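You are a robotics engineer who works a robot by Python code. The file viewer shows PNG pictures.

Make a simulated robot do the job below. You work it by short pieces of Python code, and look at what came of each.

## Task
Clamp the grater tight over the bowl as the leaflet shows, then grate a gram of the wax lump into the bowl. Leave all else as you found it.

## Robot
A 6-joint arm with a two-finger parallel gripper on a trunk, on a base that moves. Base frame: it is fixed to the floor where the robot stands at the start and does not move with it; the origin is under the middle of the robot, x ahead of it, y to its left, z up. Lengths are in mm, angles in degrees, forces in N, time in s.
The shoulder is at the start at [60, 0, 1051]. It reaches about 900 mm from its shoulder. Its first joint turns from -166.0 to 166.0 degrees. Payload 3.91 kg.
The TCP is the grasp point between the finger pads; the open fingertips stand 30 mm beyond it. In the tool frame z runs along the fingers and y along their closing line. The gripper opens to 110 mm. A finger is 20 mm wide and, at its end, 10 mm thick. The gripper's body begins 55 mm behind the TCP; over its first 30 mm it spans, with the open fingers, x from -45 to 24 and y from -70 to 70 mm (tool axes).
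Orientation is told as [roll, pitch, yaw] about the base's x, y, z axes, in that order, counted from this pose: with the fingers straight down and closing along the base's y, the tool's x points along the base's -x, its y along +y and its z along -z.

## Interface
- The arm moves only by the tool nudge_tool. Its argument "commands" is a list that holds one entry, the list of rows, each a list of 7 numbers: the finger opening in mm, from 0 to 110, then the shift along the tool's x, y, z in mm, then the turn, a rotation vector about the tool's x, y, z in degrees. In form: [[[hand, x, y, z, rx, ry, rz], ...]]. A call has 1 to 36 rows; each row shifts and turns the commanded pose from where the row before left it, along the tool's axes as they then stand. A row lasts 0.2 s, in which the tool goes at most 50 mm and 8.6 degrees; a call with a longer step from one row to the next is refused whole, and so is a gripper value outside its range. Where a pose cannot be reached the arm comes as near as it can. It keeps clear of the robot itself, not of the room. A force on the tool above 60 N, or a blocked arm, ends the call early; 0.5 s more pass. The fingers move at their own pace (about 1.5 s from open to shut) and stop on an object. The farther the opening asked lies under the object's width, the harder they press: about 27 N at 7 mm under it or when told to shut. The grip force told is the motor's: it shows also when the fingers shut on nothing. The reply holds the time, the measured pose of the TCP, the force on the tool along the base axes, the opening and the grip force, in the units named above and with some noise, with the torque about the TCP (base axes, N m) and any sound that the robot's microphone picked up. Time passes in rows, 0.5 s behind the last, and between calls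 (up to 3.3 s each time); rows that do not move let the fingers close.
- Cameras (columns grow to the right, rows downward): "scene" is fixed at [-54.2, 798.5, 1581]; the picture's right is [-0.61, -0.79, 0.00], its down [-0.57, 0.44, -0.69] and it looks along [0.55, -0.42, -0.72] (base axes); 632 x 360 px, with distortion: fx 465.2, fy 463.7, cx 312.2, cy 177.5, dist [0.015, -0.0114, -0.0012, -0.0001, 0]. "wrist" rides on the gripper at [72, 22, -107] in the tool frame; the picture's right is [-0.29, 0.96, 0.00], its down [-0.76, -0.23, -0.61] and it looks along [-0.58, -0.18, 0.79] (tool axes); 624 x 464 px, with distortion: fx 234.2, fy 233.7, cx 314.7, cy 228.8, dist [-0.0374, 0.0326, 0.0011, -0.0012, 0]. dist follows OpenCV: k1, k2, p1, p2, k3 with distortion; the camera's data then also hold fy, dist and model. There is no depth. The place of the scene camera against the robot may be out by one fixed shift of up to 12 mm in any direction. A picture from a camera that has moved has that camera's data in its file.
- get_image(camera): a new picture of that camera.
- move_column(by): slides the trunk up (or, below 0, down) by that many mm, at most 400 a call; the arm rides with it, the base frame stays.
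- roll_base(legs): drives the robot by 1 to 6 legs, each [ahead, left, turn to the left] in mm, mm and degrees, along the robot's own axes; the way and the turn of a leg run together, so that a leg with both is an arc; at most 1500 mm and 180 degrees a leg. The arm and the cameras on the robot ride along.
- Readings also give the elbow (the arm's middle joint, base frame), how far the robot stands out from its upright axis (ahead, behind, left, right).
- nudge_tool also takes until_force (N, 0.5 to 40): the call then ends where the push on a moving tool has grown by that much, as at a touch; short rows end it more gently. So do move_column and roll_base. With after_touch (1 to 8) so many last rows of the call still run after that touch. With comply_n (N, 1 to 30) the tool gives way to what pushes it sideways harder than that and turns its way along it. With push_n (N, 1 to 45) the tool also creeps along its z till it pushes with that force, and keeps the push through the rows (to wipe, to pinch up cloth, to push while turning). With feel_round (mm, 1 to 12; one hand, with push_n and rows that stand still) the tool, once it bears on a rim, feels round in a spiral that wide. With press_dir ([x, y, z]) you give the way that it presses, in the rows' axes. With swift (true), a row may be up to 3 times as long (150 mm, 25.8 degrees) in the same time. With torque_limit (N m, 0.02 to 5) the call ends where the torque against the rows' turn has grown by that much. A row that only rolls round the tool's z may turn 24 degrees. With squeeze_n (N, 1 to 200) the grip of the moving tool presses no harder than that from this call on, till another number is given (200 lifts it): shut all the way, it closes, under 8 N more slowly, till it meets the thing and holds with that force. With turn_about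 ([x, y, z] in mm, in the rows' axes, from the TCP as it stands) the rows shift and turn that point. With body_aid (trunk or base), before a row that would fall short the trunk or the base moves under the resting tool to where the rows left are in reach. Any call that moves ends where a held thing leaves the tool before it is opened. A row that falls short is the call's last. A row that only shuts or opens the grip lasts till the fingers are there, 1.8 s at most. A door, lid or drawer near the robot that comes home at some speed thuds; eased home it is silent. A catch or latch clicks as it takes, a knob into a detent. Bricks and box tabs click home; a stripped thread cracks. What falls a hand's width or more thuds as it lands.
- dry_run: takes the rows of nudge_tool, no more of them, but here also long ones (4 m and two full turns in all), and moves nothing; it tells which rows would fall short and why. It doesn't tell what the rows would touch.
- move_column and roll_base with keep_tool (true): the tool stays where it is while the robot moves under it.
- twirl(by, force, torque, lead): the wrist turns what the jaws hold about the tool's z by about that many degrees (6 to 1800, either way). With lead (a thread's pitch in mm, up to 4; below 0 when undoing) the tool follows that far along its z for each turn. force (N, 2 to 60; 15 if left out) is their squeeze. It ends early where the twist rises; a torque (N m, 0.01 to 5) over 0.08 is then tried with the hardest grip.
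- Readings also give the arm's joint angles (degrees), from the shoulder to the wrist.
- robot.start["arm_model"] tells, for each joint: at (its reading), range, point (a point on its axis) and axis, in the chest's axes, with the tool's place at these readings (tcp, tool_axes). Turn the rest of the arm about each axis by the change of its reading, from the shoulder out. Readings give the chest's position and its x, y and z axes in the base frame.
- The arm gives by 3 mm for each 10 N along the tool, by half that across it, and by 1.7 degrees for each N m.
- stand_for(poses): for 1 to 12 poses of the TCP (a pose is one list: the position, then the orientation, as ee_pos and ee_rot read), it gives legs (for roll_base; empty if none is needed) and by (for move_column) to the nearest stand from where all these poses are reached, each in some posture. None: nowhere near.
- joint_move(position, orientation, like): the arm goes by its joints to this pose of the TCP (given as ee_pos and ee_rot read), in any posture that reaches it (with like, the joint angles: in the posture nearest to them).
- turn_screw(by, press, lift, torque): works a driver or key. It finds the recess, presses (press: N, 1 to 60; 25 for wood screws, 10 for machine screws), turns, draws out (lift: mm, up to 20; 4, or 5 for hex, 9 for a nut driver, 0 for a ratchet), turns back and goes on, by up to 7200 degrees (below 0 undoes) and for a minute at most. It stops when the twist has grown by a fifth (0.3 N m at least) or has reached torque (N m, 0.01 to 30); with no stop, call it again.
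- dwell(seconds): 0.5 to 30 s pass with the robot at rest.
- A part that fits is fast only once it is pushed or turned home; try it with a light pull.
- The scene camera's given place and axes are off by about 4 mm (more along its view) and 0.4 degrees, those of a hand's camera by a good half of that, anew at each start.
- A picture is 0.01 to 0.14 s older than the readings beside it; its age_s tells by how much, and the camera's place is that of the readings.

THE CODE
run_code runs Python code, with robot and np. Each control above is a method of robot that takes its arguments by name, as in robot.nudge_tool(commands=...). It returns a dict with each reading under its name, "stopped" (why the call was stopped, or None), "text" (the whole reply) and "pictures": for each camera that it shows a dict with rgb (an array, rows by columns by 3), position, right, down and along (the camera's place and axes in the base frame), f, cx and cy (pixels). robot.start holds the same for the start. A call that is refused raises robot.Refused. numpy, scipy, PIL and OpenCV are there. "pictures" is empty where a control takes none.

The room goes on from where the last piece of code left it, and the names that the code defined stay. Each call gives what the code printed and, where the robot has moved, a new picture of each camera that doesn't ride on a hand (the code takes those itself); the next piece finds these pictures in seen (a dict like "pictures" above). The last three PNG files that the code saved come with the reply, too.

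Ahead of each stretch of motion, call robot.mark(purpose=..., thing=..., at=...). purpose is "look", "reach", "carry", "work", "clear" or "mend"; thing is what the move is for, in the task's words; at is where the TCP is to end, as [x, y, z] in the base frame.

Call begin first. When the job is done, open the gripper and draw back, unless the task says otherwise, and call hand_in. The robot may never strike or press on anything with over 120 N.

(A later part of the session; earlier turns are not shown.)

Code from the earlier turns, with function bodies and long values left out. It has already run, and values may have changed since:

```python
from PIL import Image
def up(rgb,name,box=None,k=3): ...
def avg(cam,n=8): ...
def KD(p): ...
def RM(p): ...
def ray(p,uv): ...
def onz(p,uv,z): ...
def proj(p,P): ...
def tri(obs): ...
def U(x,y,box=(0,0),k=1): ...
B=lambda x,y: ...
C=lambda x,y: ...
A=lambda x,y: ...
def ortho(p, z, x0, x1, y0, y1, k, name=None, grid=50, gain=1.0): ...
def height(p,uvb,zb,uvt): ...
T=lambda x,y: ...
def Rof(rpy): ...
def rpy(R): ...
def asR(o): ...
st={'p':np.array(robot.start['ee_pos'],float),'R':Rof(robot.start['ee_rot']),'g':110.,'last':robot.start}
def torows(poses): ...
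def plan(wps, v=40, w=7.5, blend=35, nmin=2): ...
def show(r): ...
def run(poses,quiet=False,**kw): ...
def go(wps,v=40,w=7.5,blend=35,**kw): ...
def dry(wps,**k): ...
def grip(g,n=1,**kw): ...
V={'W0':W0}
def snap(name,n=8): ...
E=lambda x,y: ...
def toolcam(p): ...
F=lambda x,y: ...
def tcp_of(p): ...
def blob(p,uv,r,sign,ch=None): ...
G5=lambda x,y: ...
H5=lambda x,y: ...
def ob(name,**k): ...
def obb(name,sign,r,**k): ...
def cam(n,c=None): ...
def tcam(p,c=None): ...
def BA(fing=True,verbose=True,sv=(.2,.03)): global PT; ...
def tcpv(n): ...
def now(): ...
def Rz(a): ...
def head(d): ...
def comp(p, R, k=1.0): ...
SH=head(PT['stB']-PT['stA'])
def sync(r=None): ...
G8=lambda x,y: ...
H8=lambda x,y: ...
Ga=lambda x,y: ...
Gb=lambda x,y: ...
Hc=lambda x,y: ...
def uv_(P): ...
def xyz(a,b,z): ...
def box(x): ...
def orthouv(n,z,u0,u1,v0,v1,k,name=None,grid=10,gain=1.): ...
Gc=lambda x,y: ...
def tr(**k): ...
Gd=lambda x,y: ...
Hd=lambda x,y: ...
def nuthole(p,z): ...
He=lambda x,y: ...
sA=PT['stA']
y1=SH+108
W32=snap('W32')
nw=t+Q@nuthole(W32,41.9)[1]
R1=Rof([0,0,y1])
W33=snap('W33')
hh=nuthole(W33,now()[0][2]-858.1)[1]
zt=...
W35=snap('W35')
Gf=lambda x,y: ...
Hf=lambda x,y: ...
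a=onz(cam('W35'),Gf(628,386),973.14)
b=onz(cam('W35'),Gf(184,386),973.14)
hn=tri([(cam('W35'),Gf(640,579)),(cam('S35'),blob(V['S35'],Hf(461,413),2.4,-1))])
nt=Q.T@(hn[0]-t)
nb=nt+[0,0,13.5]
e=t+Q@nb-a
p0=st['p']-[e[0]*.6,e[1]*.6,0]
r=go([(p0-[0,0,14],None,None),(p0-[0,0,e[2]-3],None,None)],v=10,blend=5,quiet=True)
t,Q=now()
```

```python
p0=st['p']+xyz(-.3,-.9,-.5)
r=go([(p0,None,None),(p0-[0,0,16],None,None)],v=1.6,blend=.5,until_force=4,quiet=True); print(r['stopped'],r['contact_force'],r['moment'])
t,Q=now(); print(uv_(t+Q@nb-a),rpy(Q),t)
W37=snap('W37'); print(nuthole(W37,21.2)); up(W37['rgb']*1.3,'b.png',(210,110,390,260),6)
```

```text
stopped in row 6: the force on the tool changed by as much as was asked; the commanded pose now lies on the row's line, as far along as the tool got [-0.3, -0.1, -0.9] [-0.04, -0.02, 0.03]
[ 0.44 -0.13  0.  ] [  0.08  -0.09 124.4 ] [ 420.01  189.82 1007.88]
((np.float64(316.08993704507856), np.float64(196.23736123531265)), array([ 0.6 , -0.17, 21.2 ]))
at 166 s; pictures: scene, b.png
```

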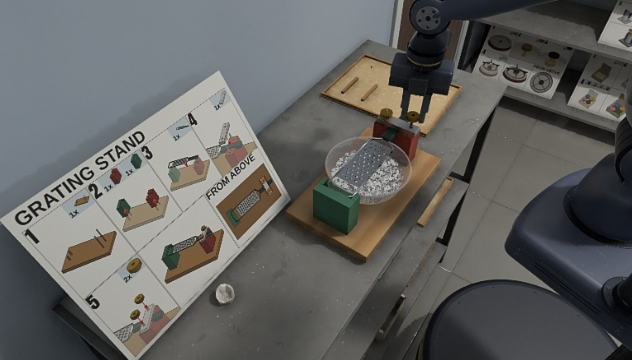

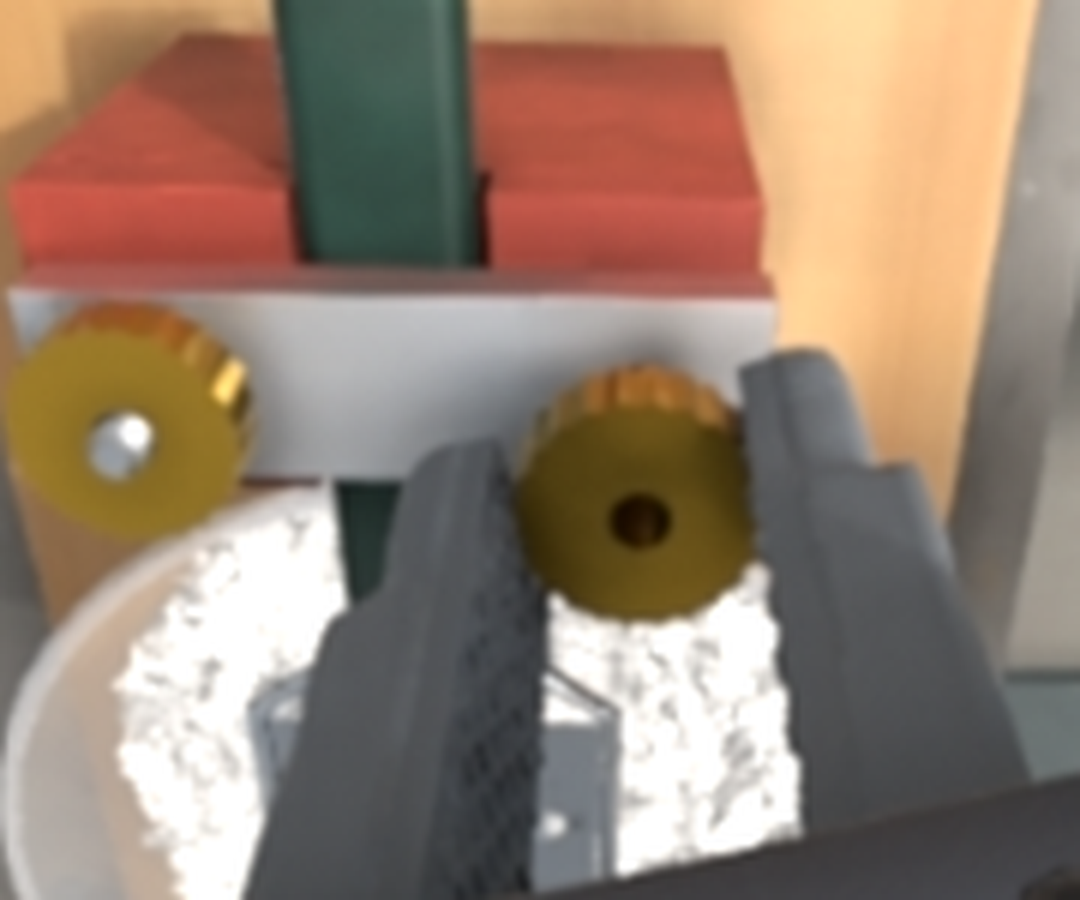

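```python
robot.mark(purpose='work',thing='second nut',at=[a[0],a[1],991])
r=robot.nudge_tool(commands=[[[14,0,0,0,0,0,x] for x in [10]+[23.5]*10+[10]]],push_n=4,torque_limit=0.2); st['last']=r; show(r)
t,Q=now(); print(uv_(t+Q@nb-a),rpy(Q),t)
W38=snap('W38'); up(W38['rgb'],'b.png',(230,100,410,260),6); V['S38']=avg('scene',12); up(V['S38']['rgb']*1.5,'c.png',(370,70,450,160),10)
```

```text
clock: 169.3
ee_pos: [418.0, 188.7, 996.7]
ee_rot: [0.2, 0.3, -130.9]
contact_force: [0.9, 2.4, -0.7]
moment: [0.04, -0.03, 0.0]
opening: 24.8
grasp_force: 26.8
joint angles: [-27.7, 24.8, 0.0, 94.8, -0.1, 59.9, 158.6]
joints allow a turn about the tool's z of: [10.0, -330.0]
[ -0.71   0.57 -11.07] [   0.37    0.28 -130.75] [418.22 189.17 996.81]
at 169 s; pictures: scene, b.png, c.png
```

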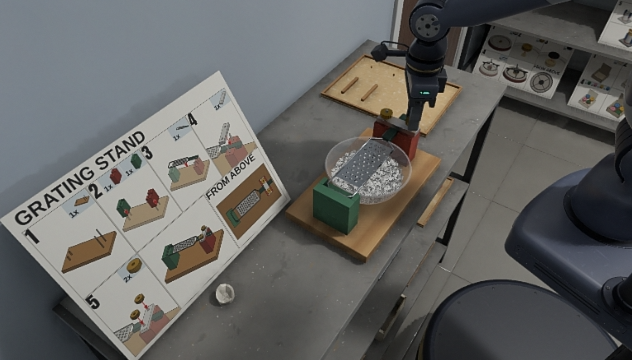

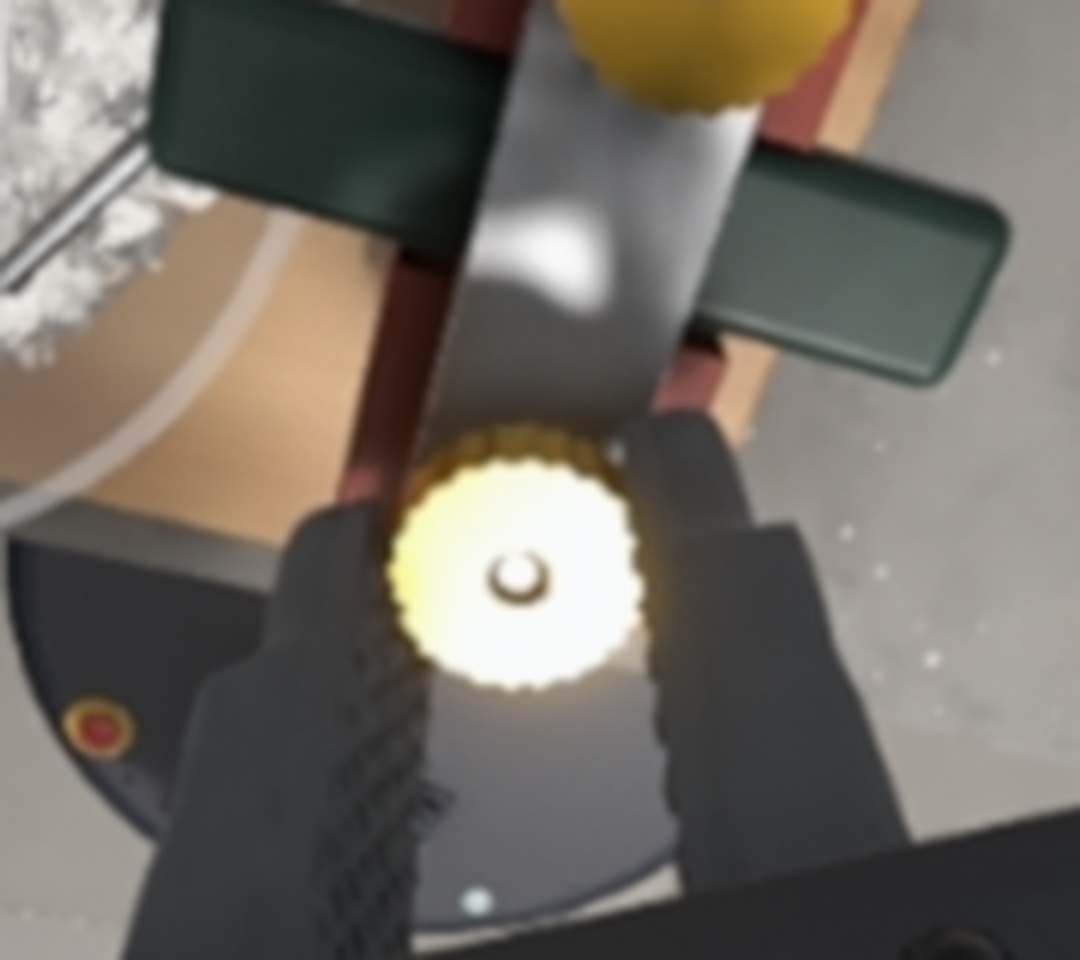

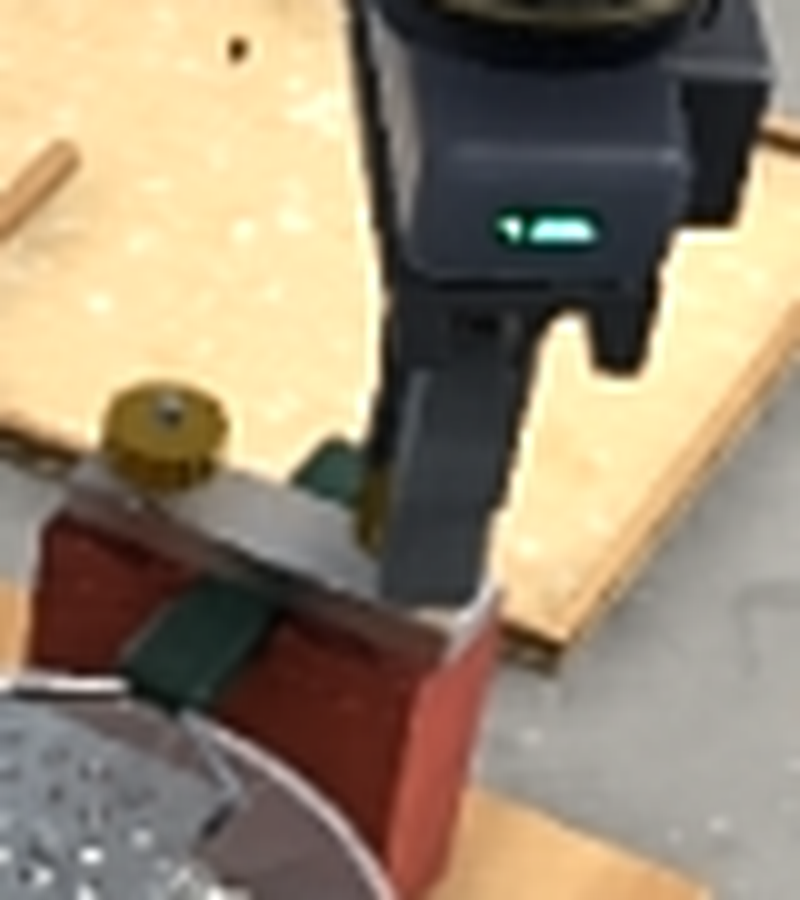

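```python
r=robot.nudge_tool(commands=[[[14,0,0,1.5,0,0,0],[14,0,0,1.2,0,0,0]]]); print(r['contact_force'],now()[0])
r=robot.twirl(by=1800,force=15,lead=1.0,torque=0.35); st['last']=r; print(r['text'])
t,Q=now(); print(t,t-a,rpy(Q))
W39=snap('W39'); up(W39['rgb'],'b.png',(200,80,440,280),5); V['S39']=avg('scene',12); up(V['S39']['rgb']*1.5,'c.png',(370,70,450,160),10)
```

```text
[0.7, 4.6, 1.8] [420.07 188.3  994.07]
clock: 226.4
ee_pos: [420.6, 189.1, 993.0]
ee_rot: [0.4, -0.7, -121.2]
contact_force: [-0.2, 0.8, 0.1]
mean force: [-0.08, -0.19, -0.78]
moment: [0.01, -0.01, 0.02]
opening: 39.6
grasp_force: 0.0
joint angles: [-28.1, 25.6, 0.0, 94.4, -0.8, 60.3, 149.7]
elbow: [174.3, 60.8, 1392.0]
trunk travel left (down, up): [-491.0, 99.0]
robot x, y, heading: [-0.4, 4.2, -0.0]
stands out: [500.0, 296.0, 296.0, 296.0]
chest position: [0.9, 0.8, 1051.7]
chest axes: [[1.0, 0.0, -0.0005], [0.0, 1.0, -0.0009], [0.0005, 0.0009, 1.0]]
fingers rolled: 1430.0
strokes: 9
[420.5  190.21 993.21] [ 0.69  0.93 20.07] [   0.58   -0.81 -121.19]
at 226 s; pictures: scene, b.png, c.png
```

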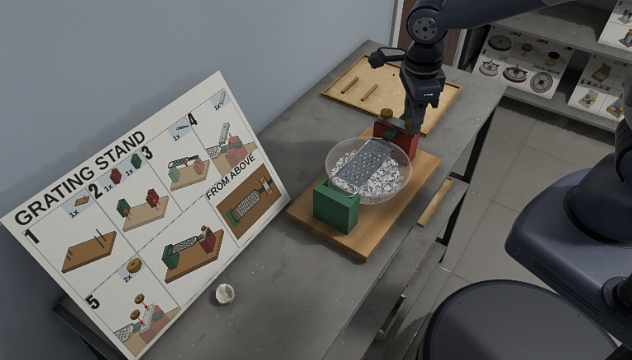

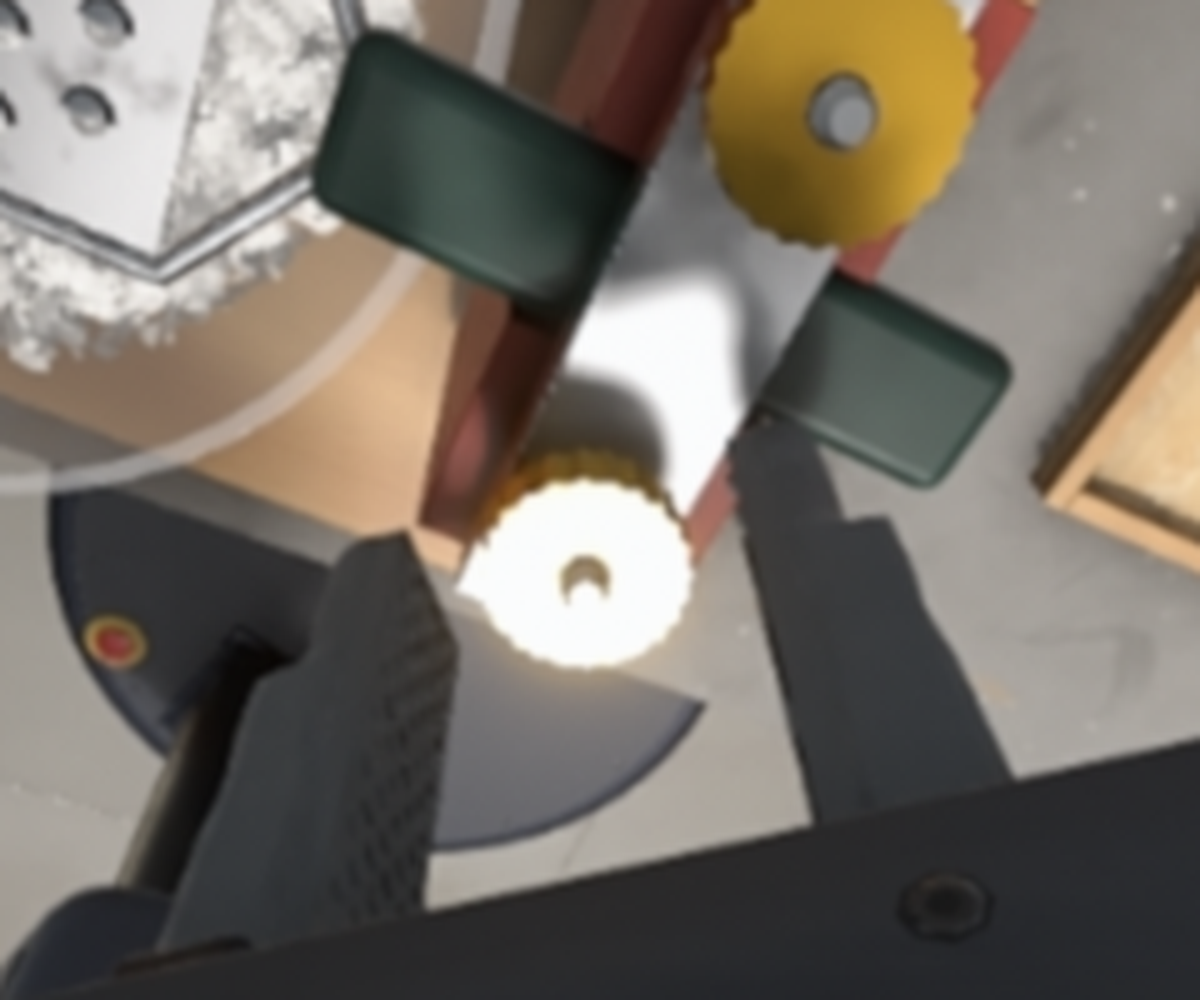

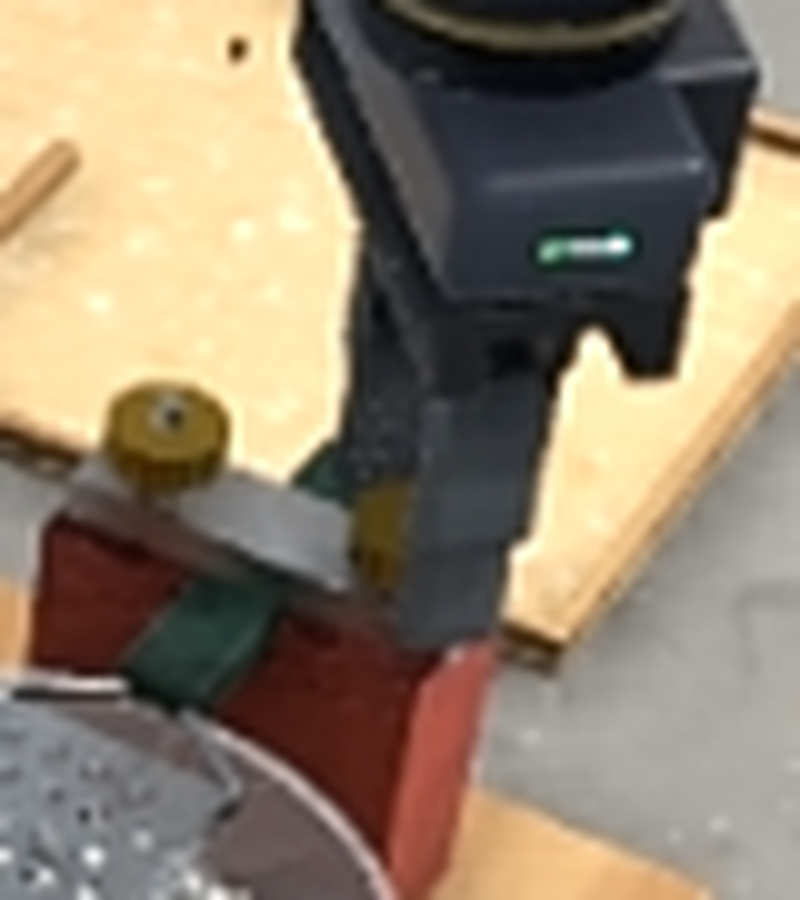

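```python
r=robot.twirl(by=900,force=15,lead=1.0,torque=0.35); st['last']=r; print(r['text'])
t,Q=now(); print(t,t-a,rpy(Q))
W40=snap('W40'); up(W40['rgb'],'b.png',(200,80,440,280),5); V['S40']=avg('scene',12); up(V['S40']['rgb']*1.5,'c.png',(370,70,450,160),10)
d=(V['S40']['rgb']-V['S23']['rgb']).mean(2); up(np.dstack([128+d*3]*3),'a.png',(200,100,460,320),5)
```

```text
clock: 255.9
ee_pos: [420.1, 189.8, 992.8]
ee_rot: [-0.2, 0.7, 54.6]
contact_force: [0.3, 0.7, -0.3]
mean force: [-0.09, 0.11, -0.3]
moment: [-0.01, -0.02, -0.01]
opening: 39.2
grasp_force: 0.0
joint angles: [-28.1, 25.8, 0.0, 94.1, -0.6, 60.6, -26.2]
elbow: [175.3, 63.6, 1390.6]
trunk travel left (down, up): [-491.0, 99.0]
robot x, y, heading: [-0.4, 4.2, -0.0]
stands out: [479.0, 296.0, 296.0, 296.0]
chest position: [0.9, 0.8, 1051.7]
chest axes: [[1.0, 0.0, -0.0005], [0.0, 1.0, -0.0009], [0.0005, 0.0009, 1.0]]
fingers rolled: 286.0
strokes: 5
stopped: it turns too hard, or the strokes slip, at about 0.24 N m
[419.03 190.8  993.35] [-0.78  1.52 20.21] [-0.03  0.61 54.55]
at 256 s; pictures: scene, b.png, c.png, a.png
```

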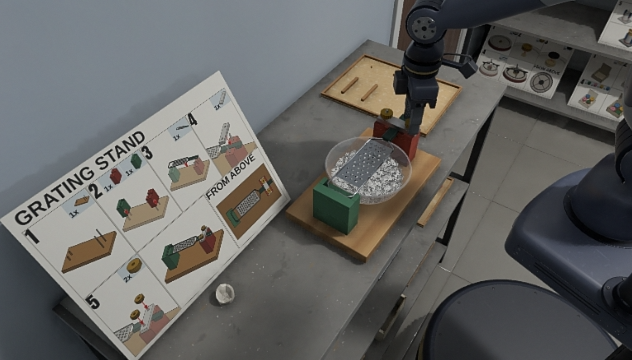

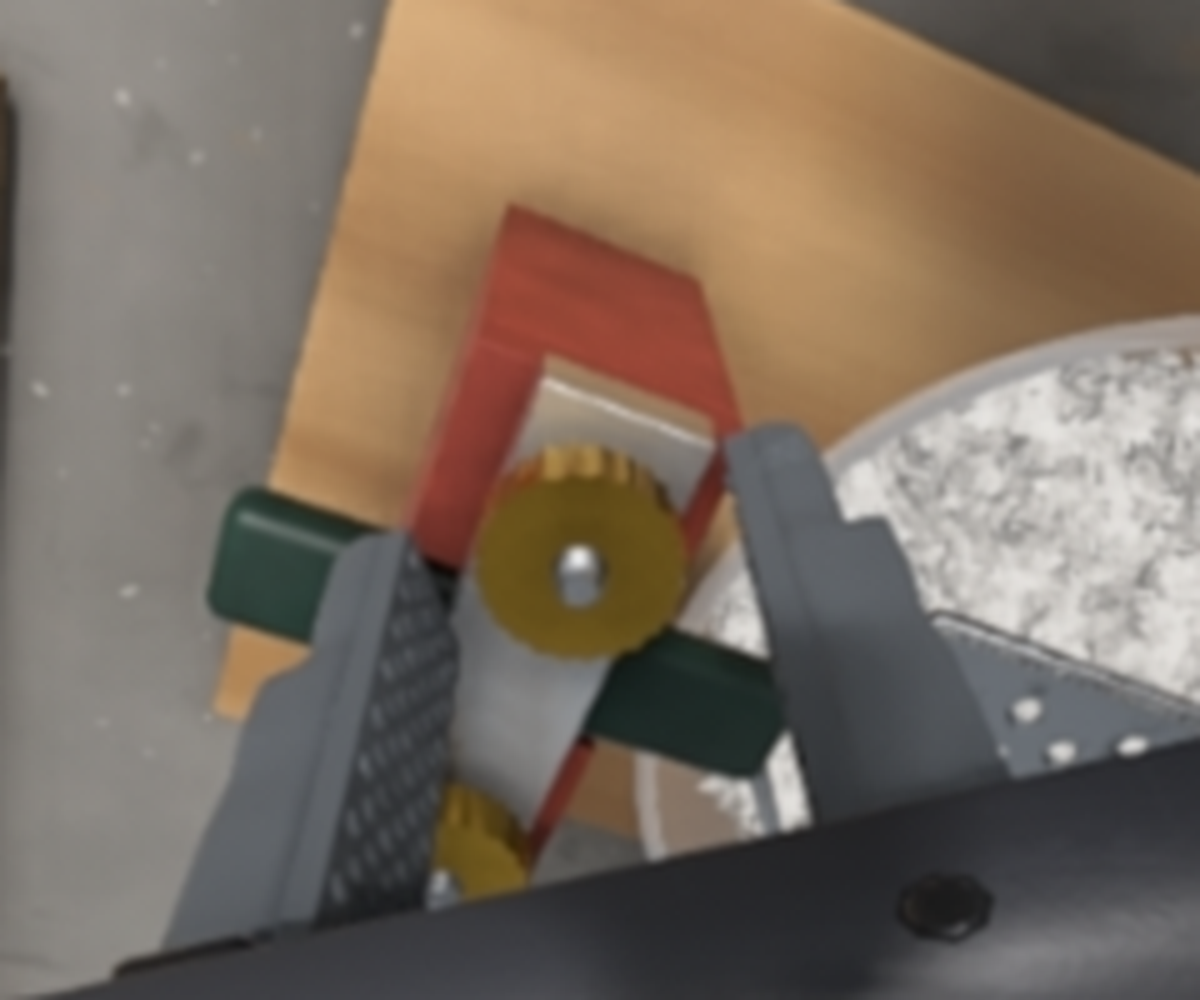

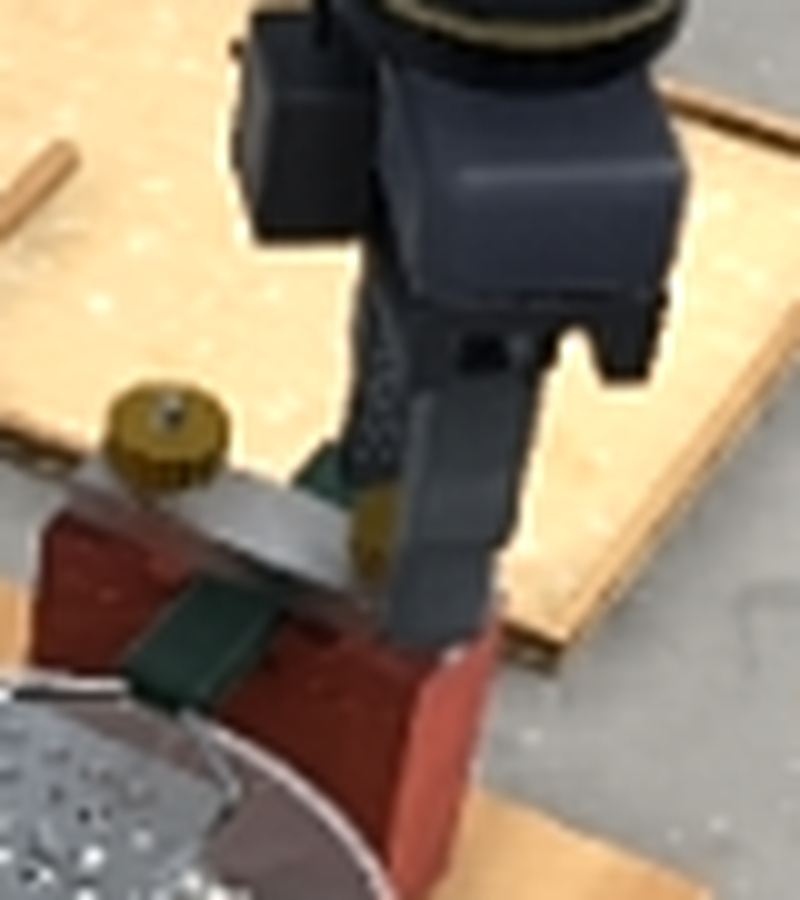

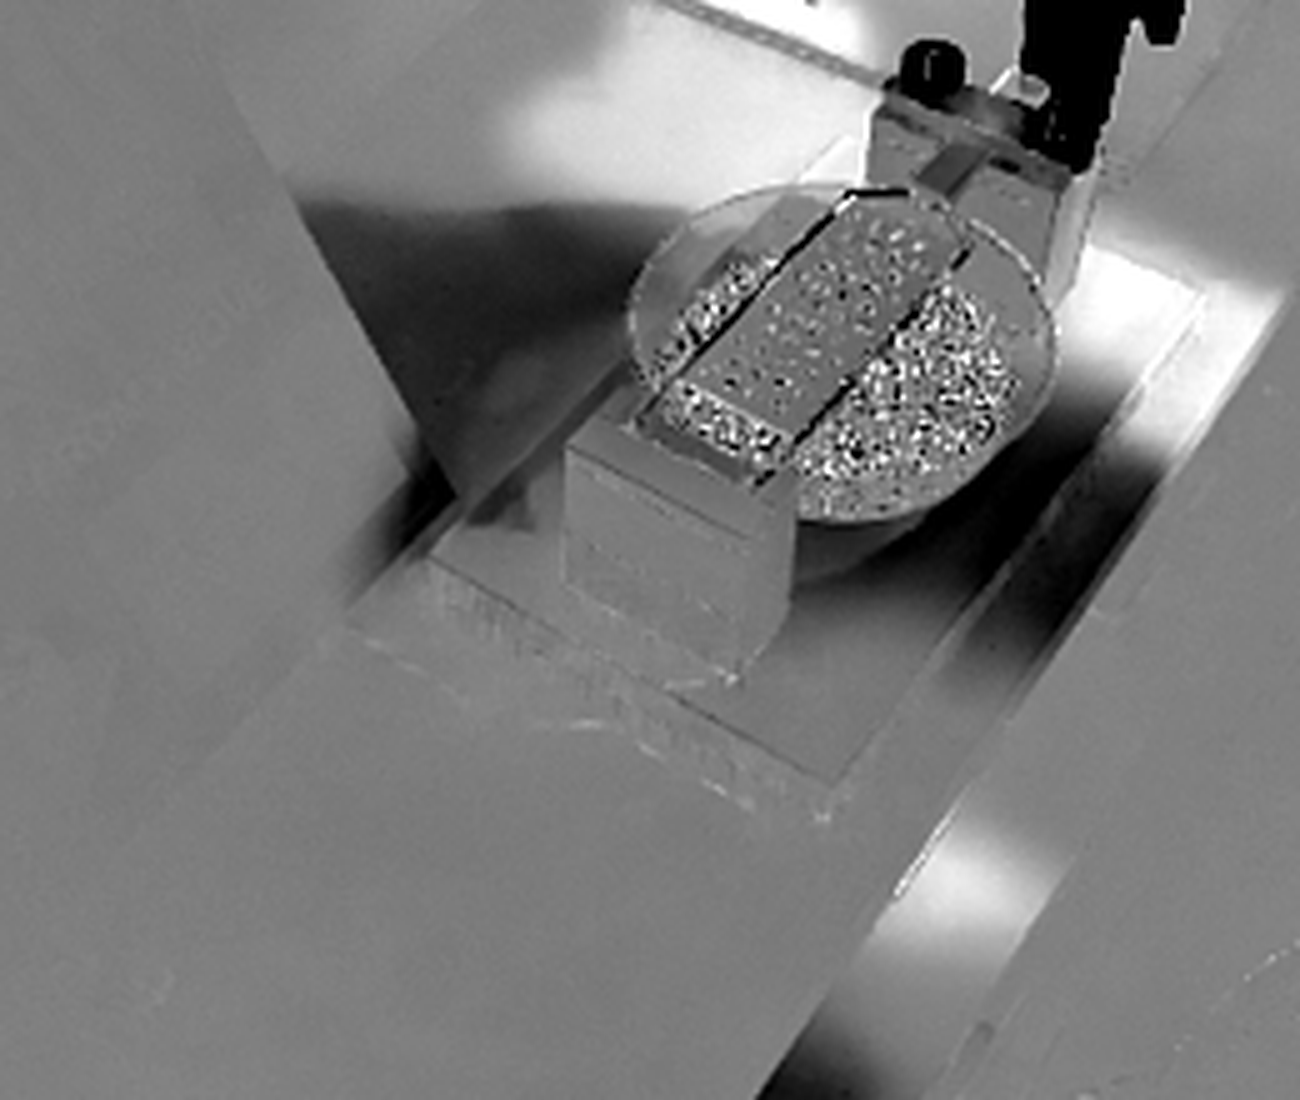

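```python
r=robot.nudge_tool(commands=[[[32,0.3,-0.3,3.3,0,0,0],[12,0,0,0,0,0,0]]],squeeze_n=200); st['last']=r; show(r)
W41=snap('W41'); y0=rpy(now()[1])[2]
r=robot.nudge_tool(commands=[[[12,0,0,0,0,0,3]]*25],torque_limit=0.38); st['last']=r; show(r)
W42=snap('W42'); print('turned',y0-rpy(now()[1])[2])
Image.fromarray(np.hstack([ortho(tcam(w_),21,-30,30,-30,30,12,None,0) for w_ in (W41,W42)])).save('a.png')
```

```text
clock: 256.8
ee_pos: [419.5, 189.4, 988.6]
ee_rot: [-0.3, 0.8, 54.6]
contact_force: [1.1, -0.5, -0.4]
moment: [0.03, -0.02, 0.1]
opening: 24.5
grasp_force: 27.0
joint angles: [-28.1, 26.1, 0.0, 94.4, -0.6, 60.0, -26.1]
joints allow a turn about the tool's z of: [190.0, -140.0]
clock: 264.5
ee_pos: [420.1, 188.6, 989.5]
ee_rot: [-0.5, -0.1, -19.9]
contact_force: [0.2, -0.2, 1.5]
moment: [0.05, 0.01, 0.26]
opening: 24.8
grasp_force: 27.3
joint angles: [-28.0, 25.9, 0.0, 94.6, -0.5, 59.7, 48.1]
joints allow a turn about the tool's z of: [120.0, -220.0]
turned 74.51398544825645
at 265 s; pictures: scene, a.png
```

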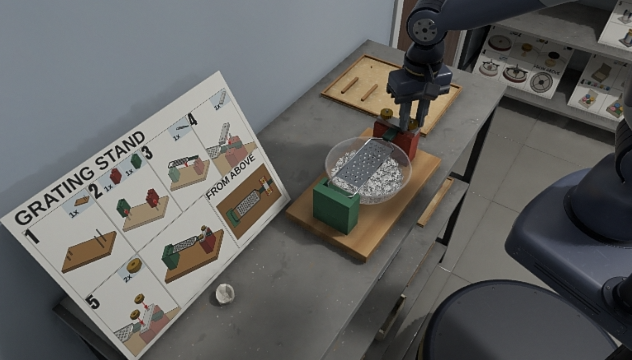

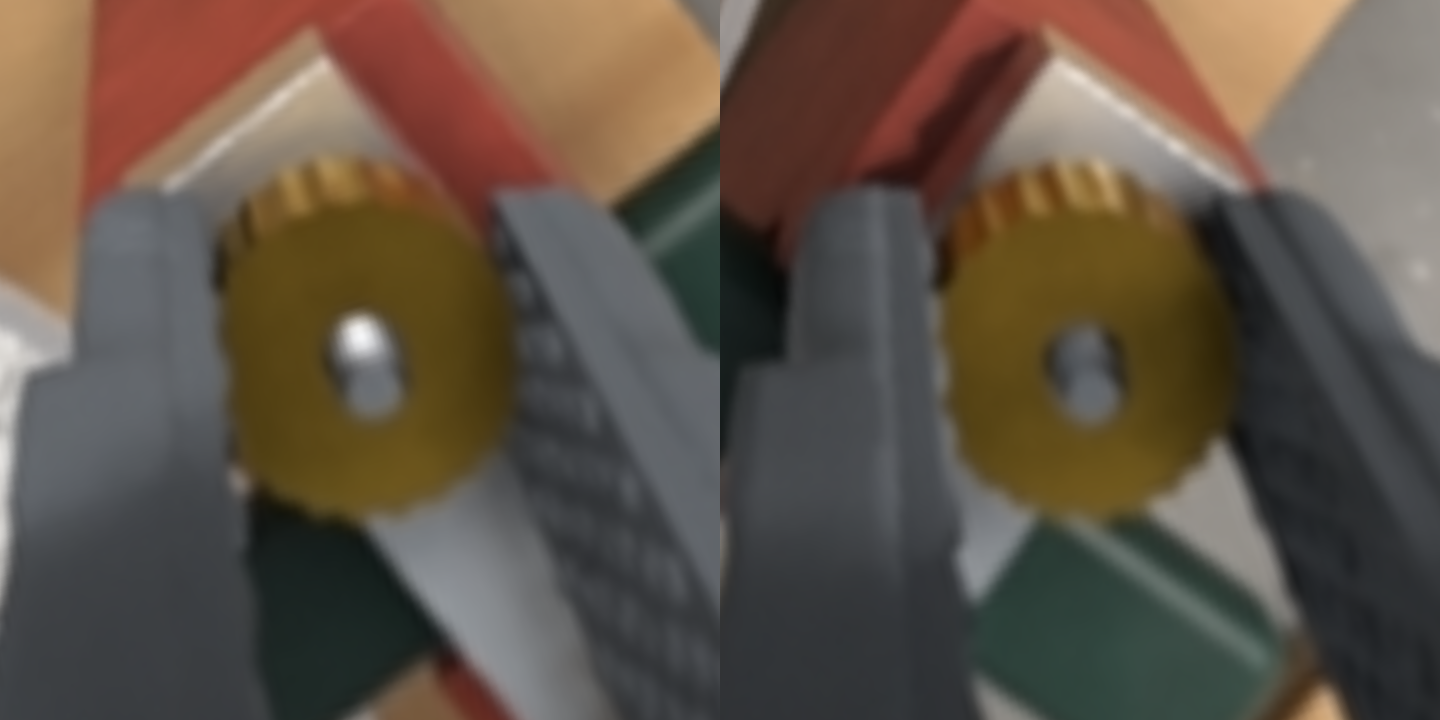

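```python
Lc=U(403,295,(200,275),16)
for z in (850,860): print(onz(cam('S40'),Lc,z),uv_(onz(cam('S40'),Lc,z)))
t,Q=now(); st['p']=(t+np.array(r['ee_pos']))/2; st['R']=Q; st['g']=12.
p=st['p'].copy()
robot.mark(purpose='clear',thing='second nut',at=list(p+xyz(10,70,60)))
r=grip(38,quiet=True); print(r['opening'])
r=go([(p+[0,0,40],-15,42),(p+xyz(15,90,60),SH,60)],blend=20,quiet=True)
W43=snap('W43'); V['S43']=avg('scene',16); print(now()[0],st['p'],rpy(now()[1]))
up(W43['rgb'],'a.png',None,2.5); up(V['S43']['rgb']*1.4,'c.png',(300,95,430,235),9)
Lp=onz(cam('S43'),Lc,856)
robot.mark(purpose='reach',thing='wax lump',at=[Lp[0],Lp[1],880])
t0=now()[0]
r=robot.roll_base(legs=[[-48,153,0]]); st['last']=r; print(r['text']); print(now()[0]-t0,rpy(now()[1]))
W44=snap('W44'); up(W44['rgb'],'b.png',None,2.5)
```

```text
[380.49 668.94 850.  ] [555.63 532.47 850.  ]
[374.66 670.7  860.  ] [550.55 535.82 860.  ]
38.0
[ 409.74  282.63 1049.7 ] [ 408.63  280.26 1048.6 ] [-0.32  0.34 15.92]
clock: 268.8
ee_pos: [361.6, 434.4, 1050.2]
ee_rot: [-0.3, 0.5, 16.4]
contact_force: [-0.5, 0.5, -0.9]
moment: [0.0, -0.01, 0.02]
opening: 59.8
grasp_force: 0.1
joint angles: [-38.8, 27.1, 0.0, 81.1, -0.1, 72.2, 22.5]
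elbow: [120.1, 234.5, 1388.0]
trunk travel left (down, up): [-491.0, 99.0]
robot x, y, heading: [-45.6, 155.3, -0.3]
stands out: [465.0, 296.0, 342.0, 296.0]
chest position: [-46.8, 154.8, 1051.4]
chest axes: [[1.0, 0.0001, -0.0005], [-0.0001, 1.0, -0.0012], [0.0005, 0.0012, 1.0]]
[-48.45 152.3   -0.95] [-0.13  0.32 16.34]
at 269 s; pictures: scene, a.png, c.png, b.png
```

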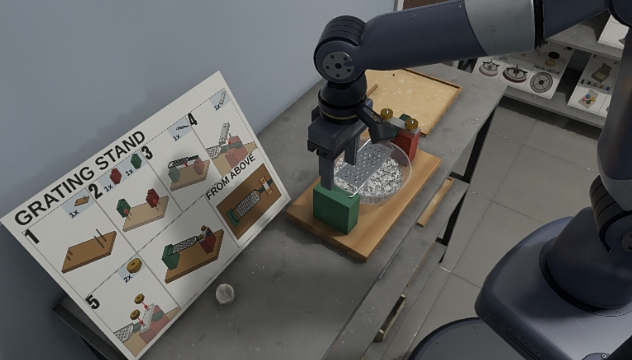

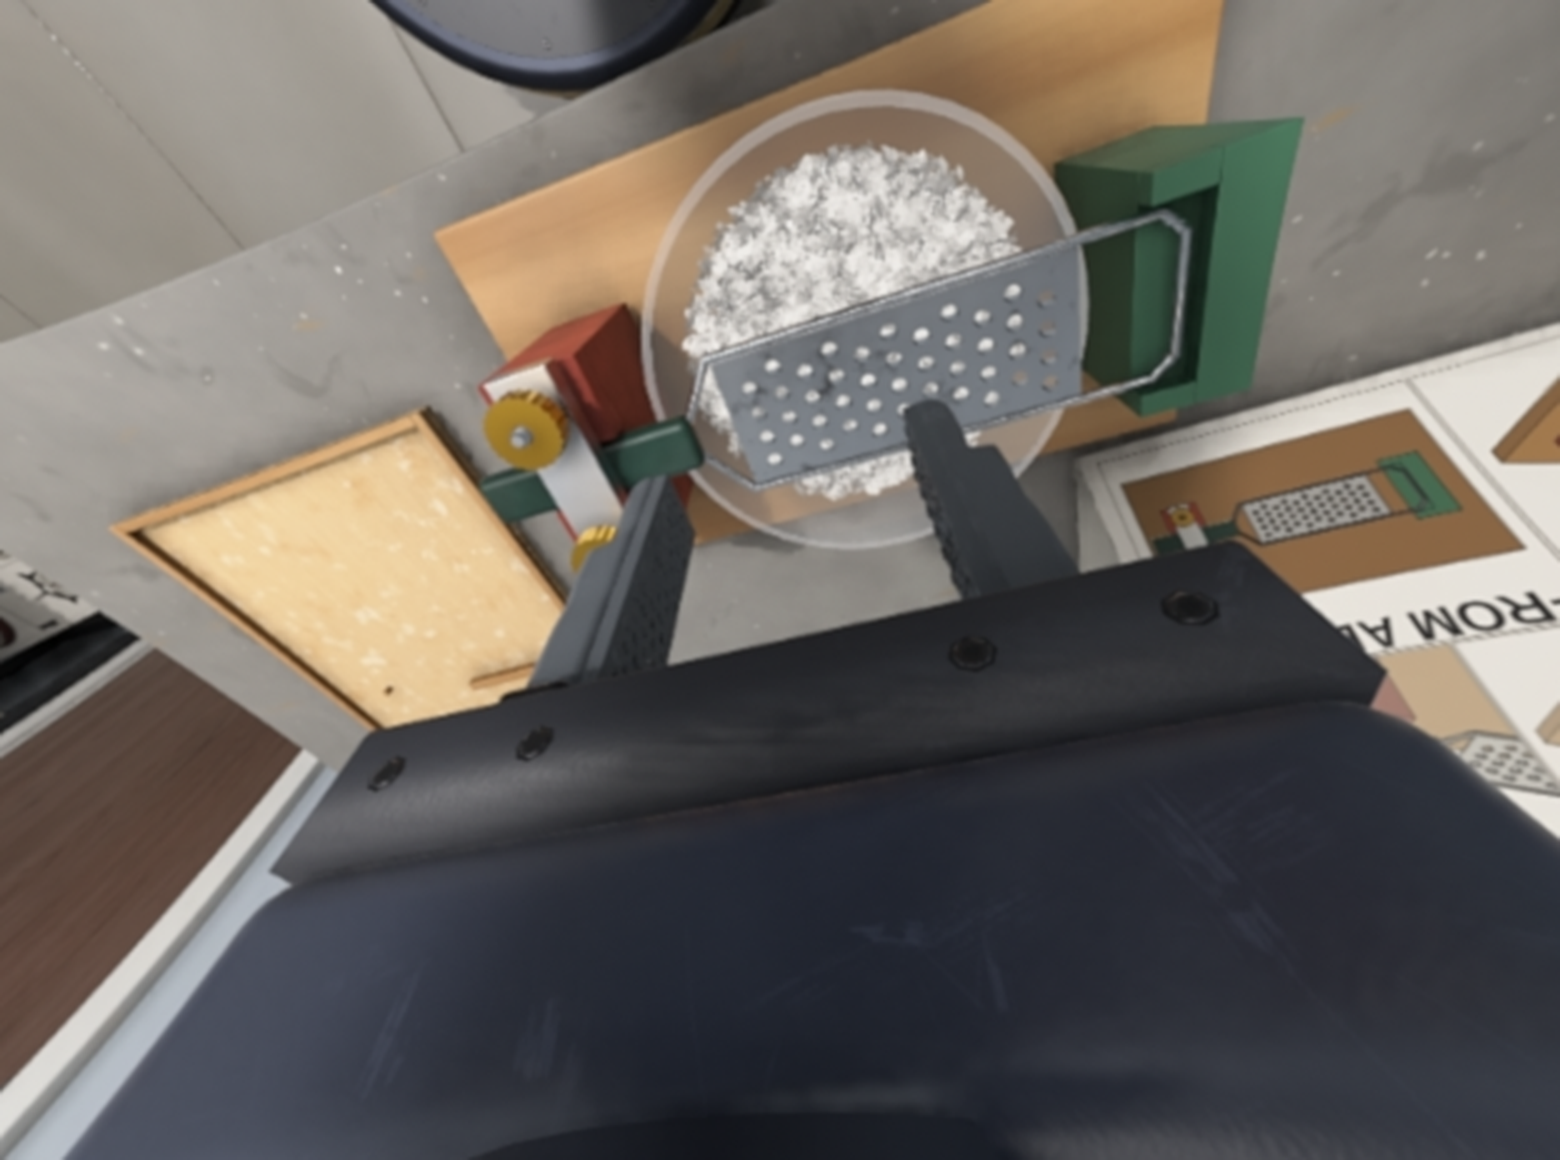

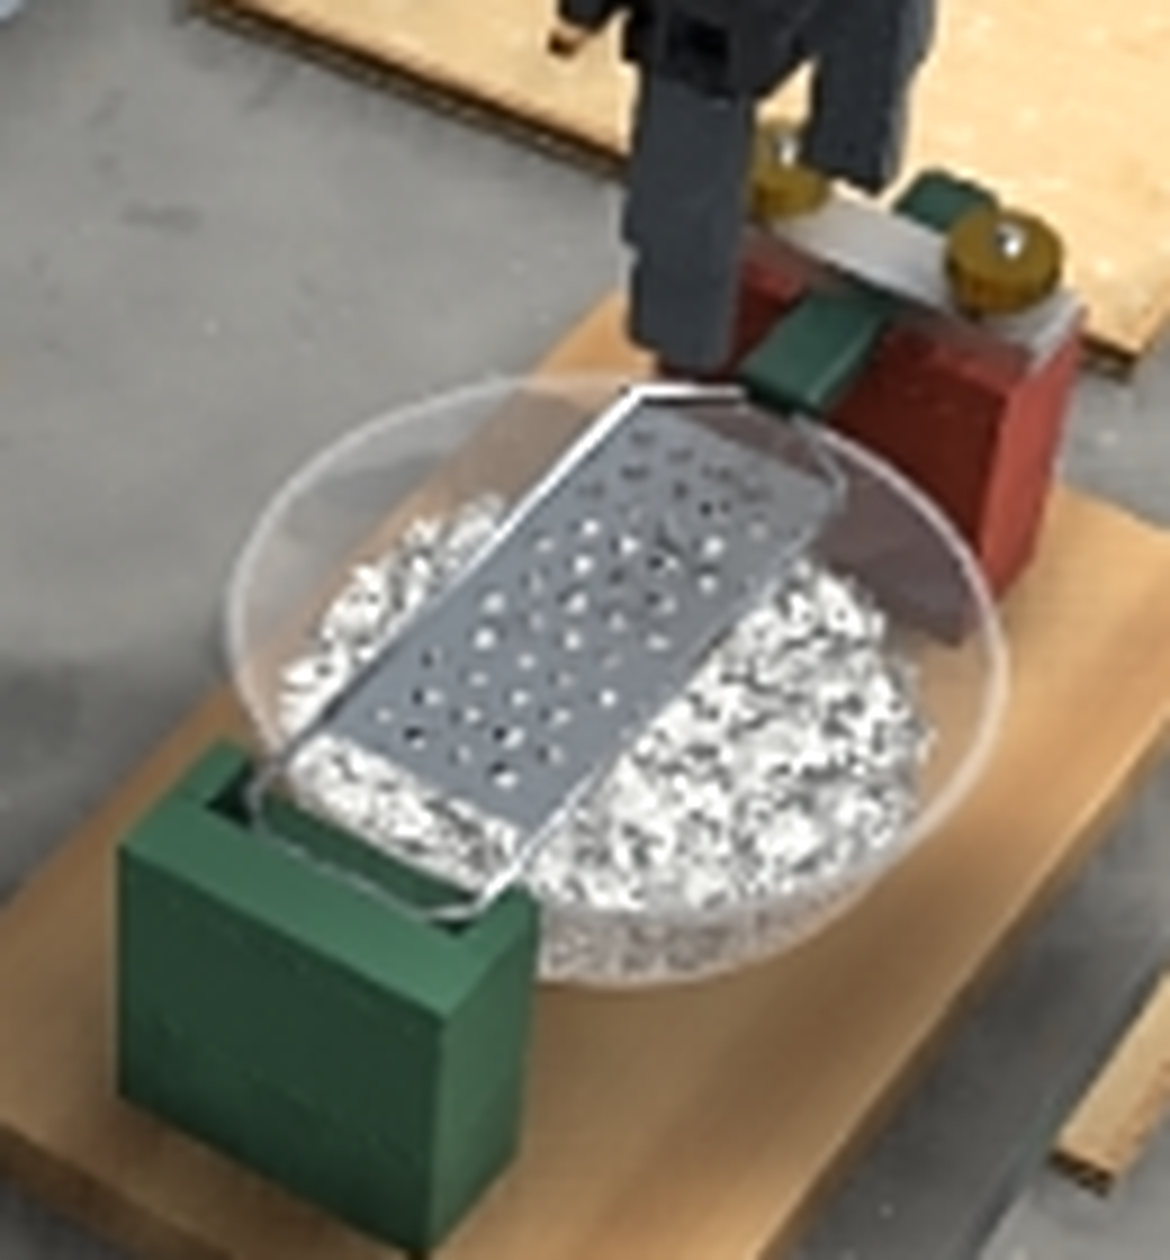

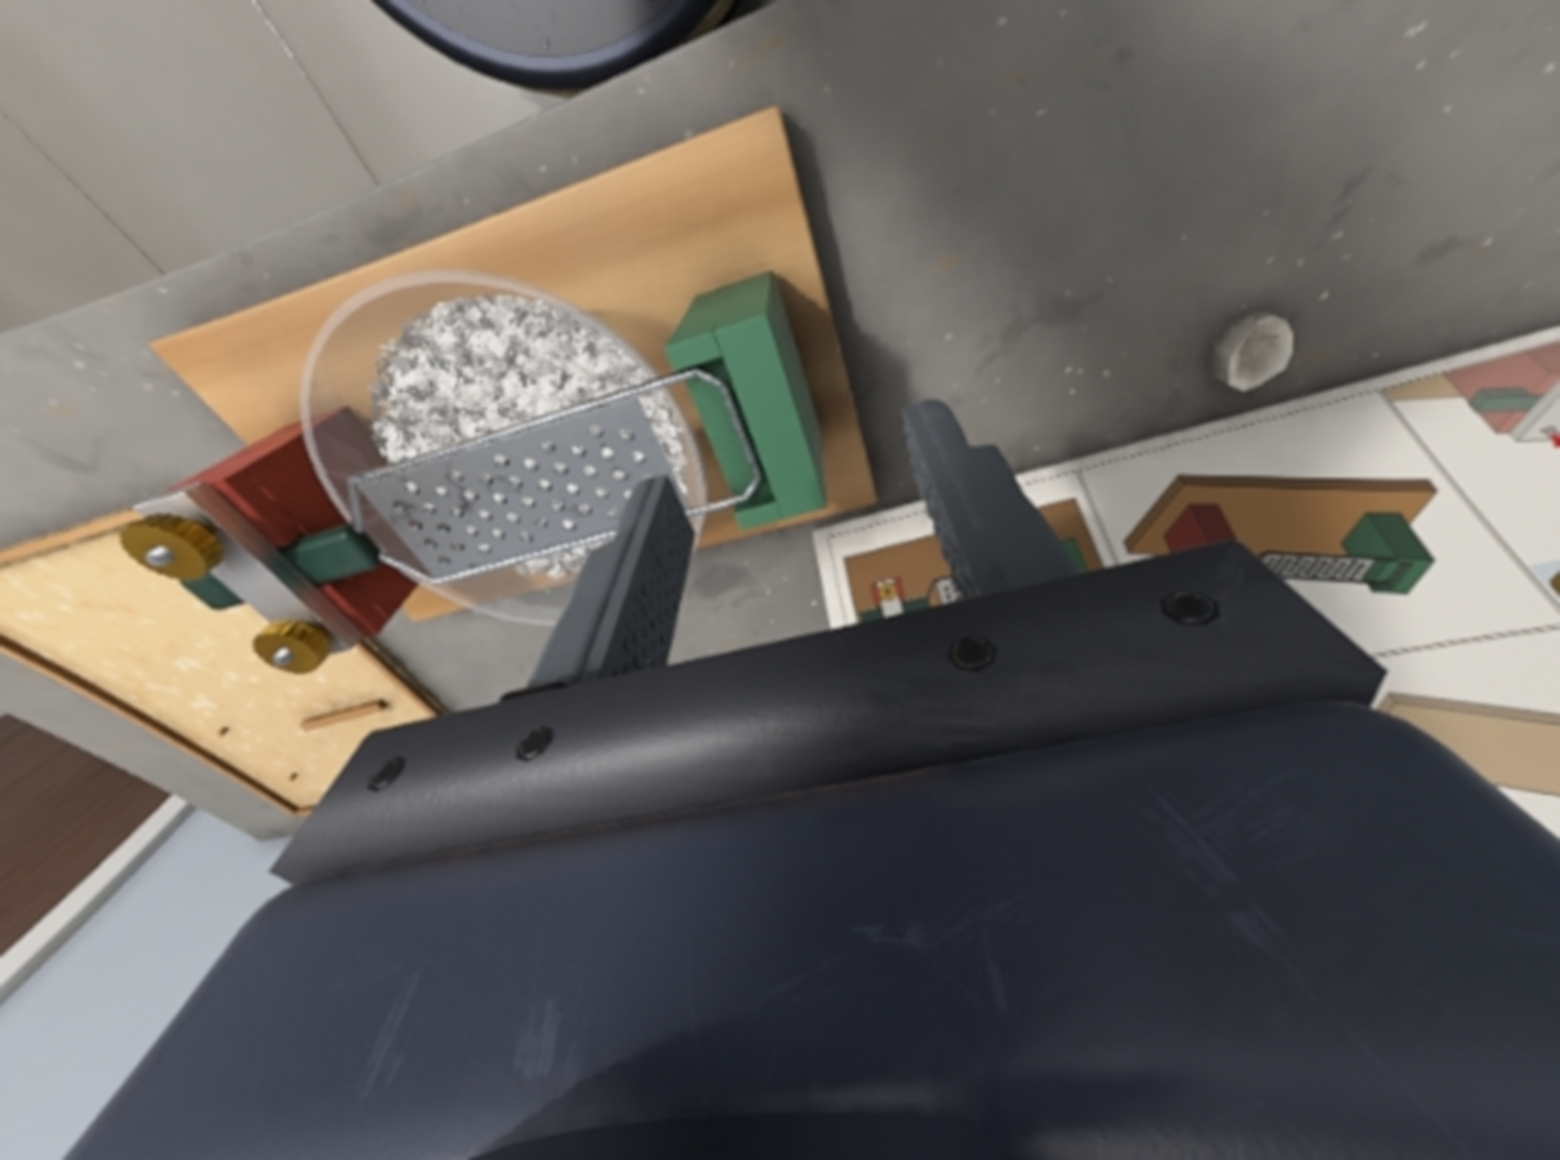

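```python
X,e=tri([(cam('W44'),E(1254,352)),(cam('S43'),Lc)]); print(uv_(X),e)
print(uv_(onz(cam('W44'),E(777,106),861.9)),uv_(PT['board_nl']),uv_(onz(cam('W44'),E(149,346),861.9)),uv_(PT['board_nr']))
t,Q=now(); st['p']=st['p']+[-47.5,153.5,0]; st['R']=Rof([-0.2,0.3,16.3])
r=go([(xyz(535,455,935),SH,64)],quiet=True); print(uv_(now()[0]),rpy(now()[1]))
W45=snap('W45')
r=go([((X[0],X[1],915),SH,64)],v=25,quiet=True); print(uv_(now()[0]),rpy(now()[1]))
W46=snap('W46',12); V['S46']=avg('scene',12)
up(W46['rgb'],'a.png',None,2.5)
def crop(n,P,h,k,g=1):
    c=proj(cam(n),P)[0]; x,y=int(c[0])-h,int(c[1])-h; print(n,'box',x,y,k)
    return np.array(Image.fromarray(np.clip(V[n]['rgb']*g,0,255).astype(np.uint8)).crop((x,y,x+2*h,y+2*h)).resize((2*h*k,2*h*k),Image.LANCZOS))
Image.fromarray(np.vstack([np.hstack([crop('W44',X,30,12,1.3),crop('W45',X,40,9,1.3)]),np.hstack([crop('W46',X,40,9,1.3),crop('S43',X,20,18,1.2)])])).save('b.png')
```

```text
[554.64 533.11 851.9 ] [0.03, 0.03]
[391.29 331.87 861.9 ] [390.15 331.3  861.73] [391.5   14.05 861.9 ] [391.32  12.75 861.69]
[534.86 456.97 934.96] [ 0.    0.03 16.37]
[553.6  534.93 914.36] [ 0.02  0.03 16.39]
W44 box 471 110 12
W45 box 371 116 9
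W46 box 274 131 9
S43 box 204 272 18
at 272 s; pictures: scene, a.png, b.png
```

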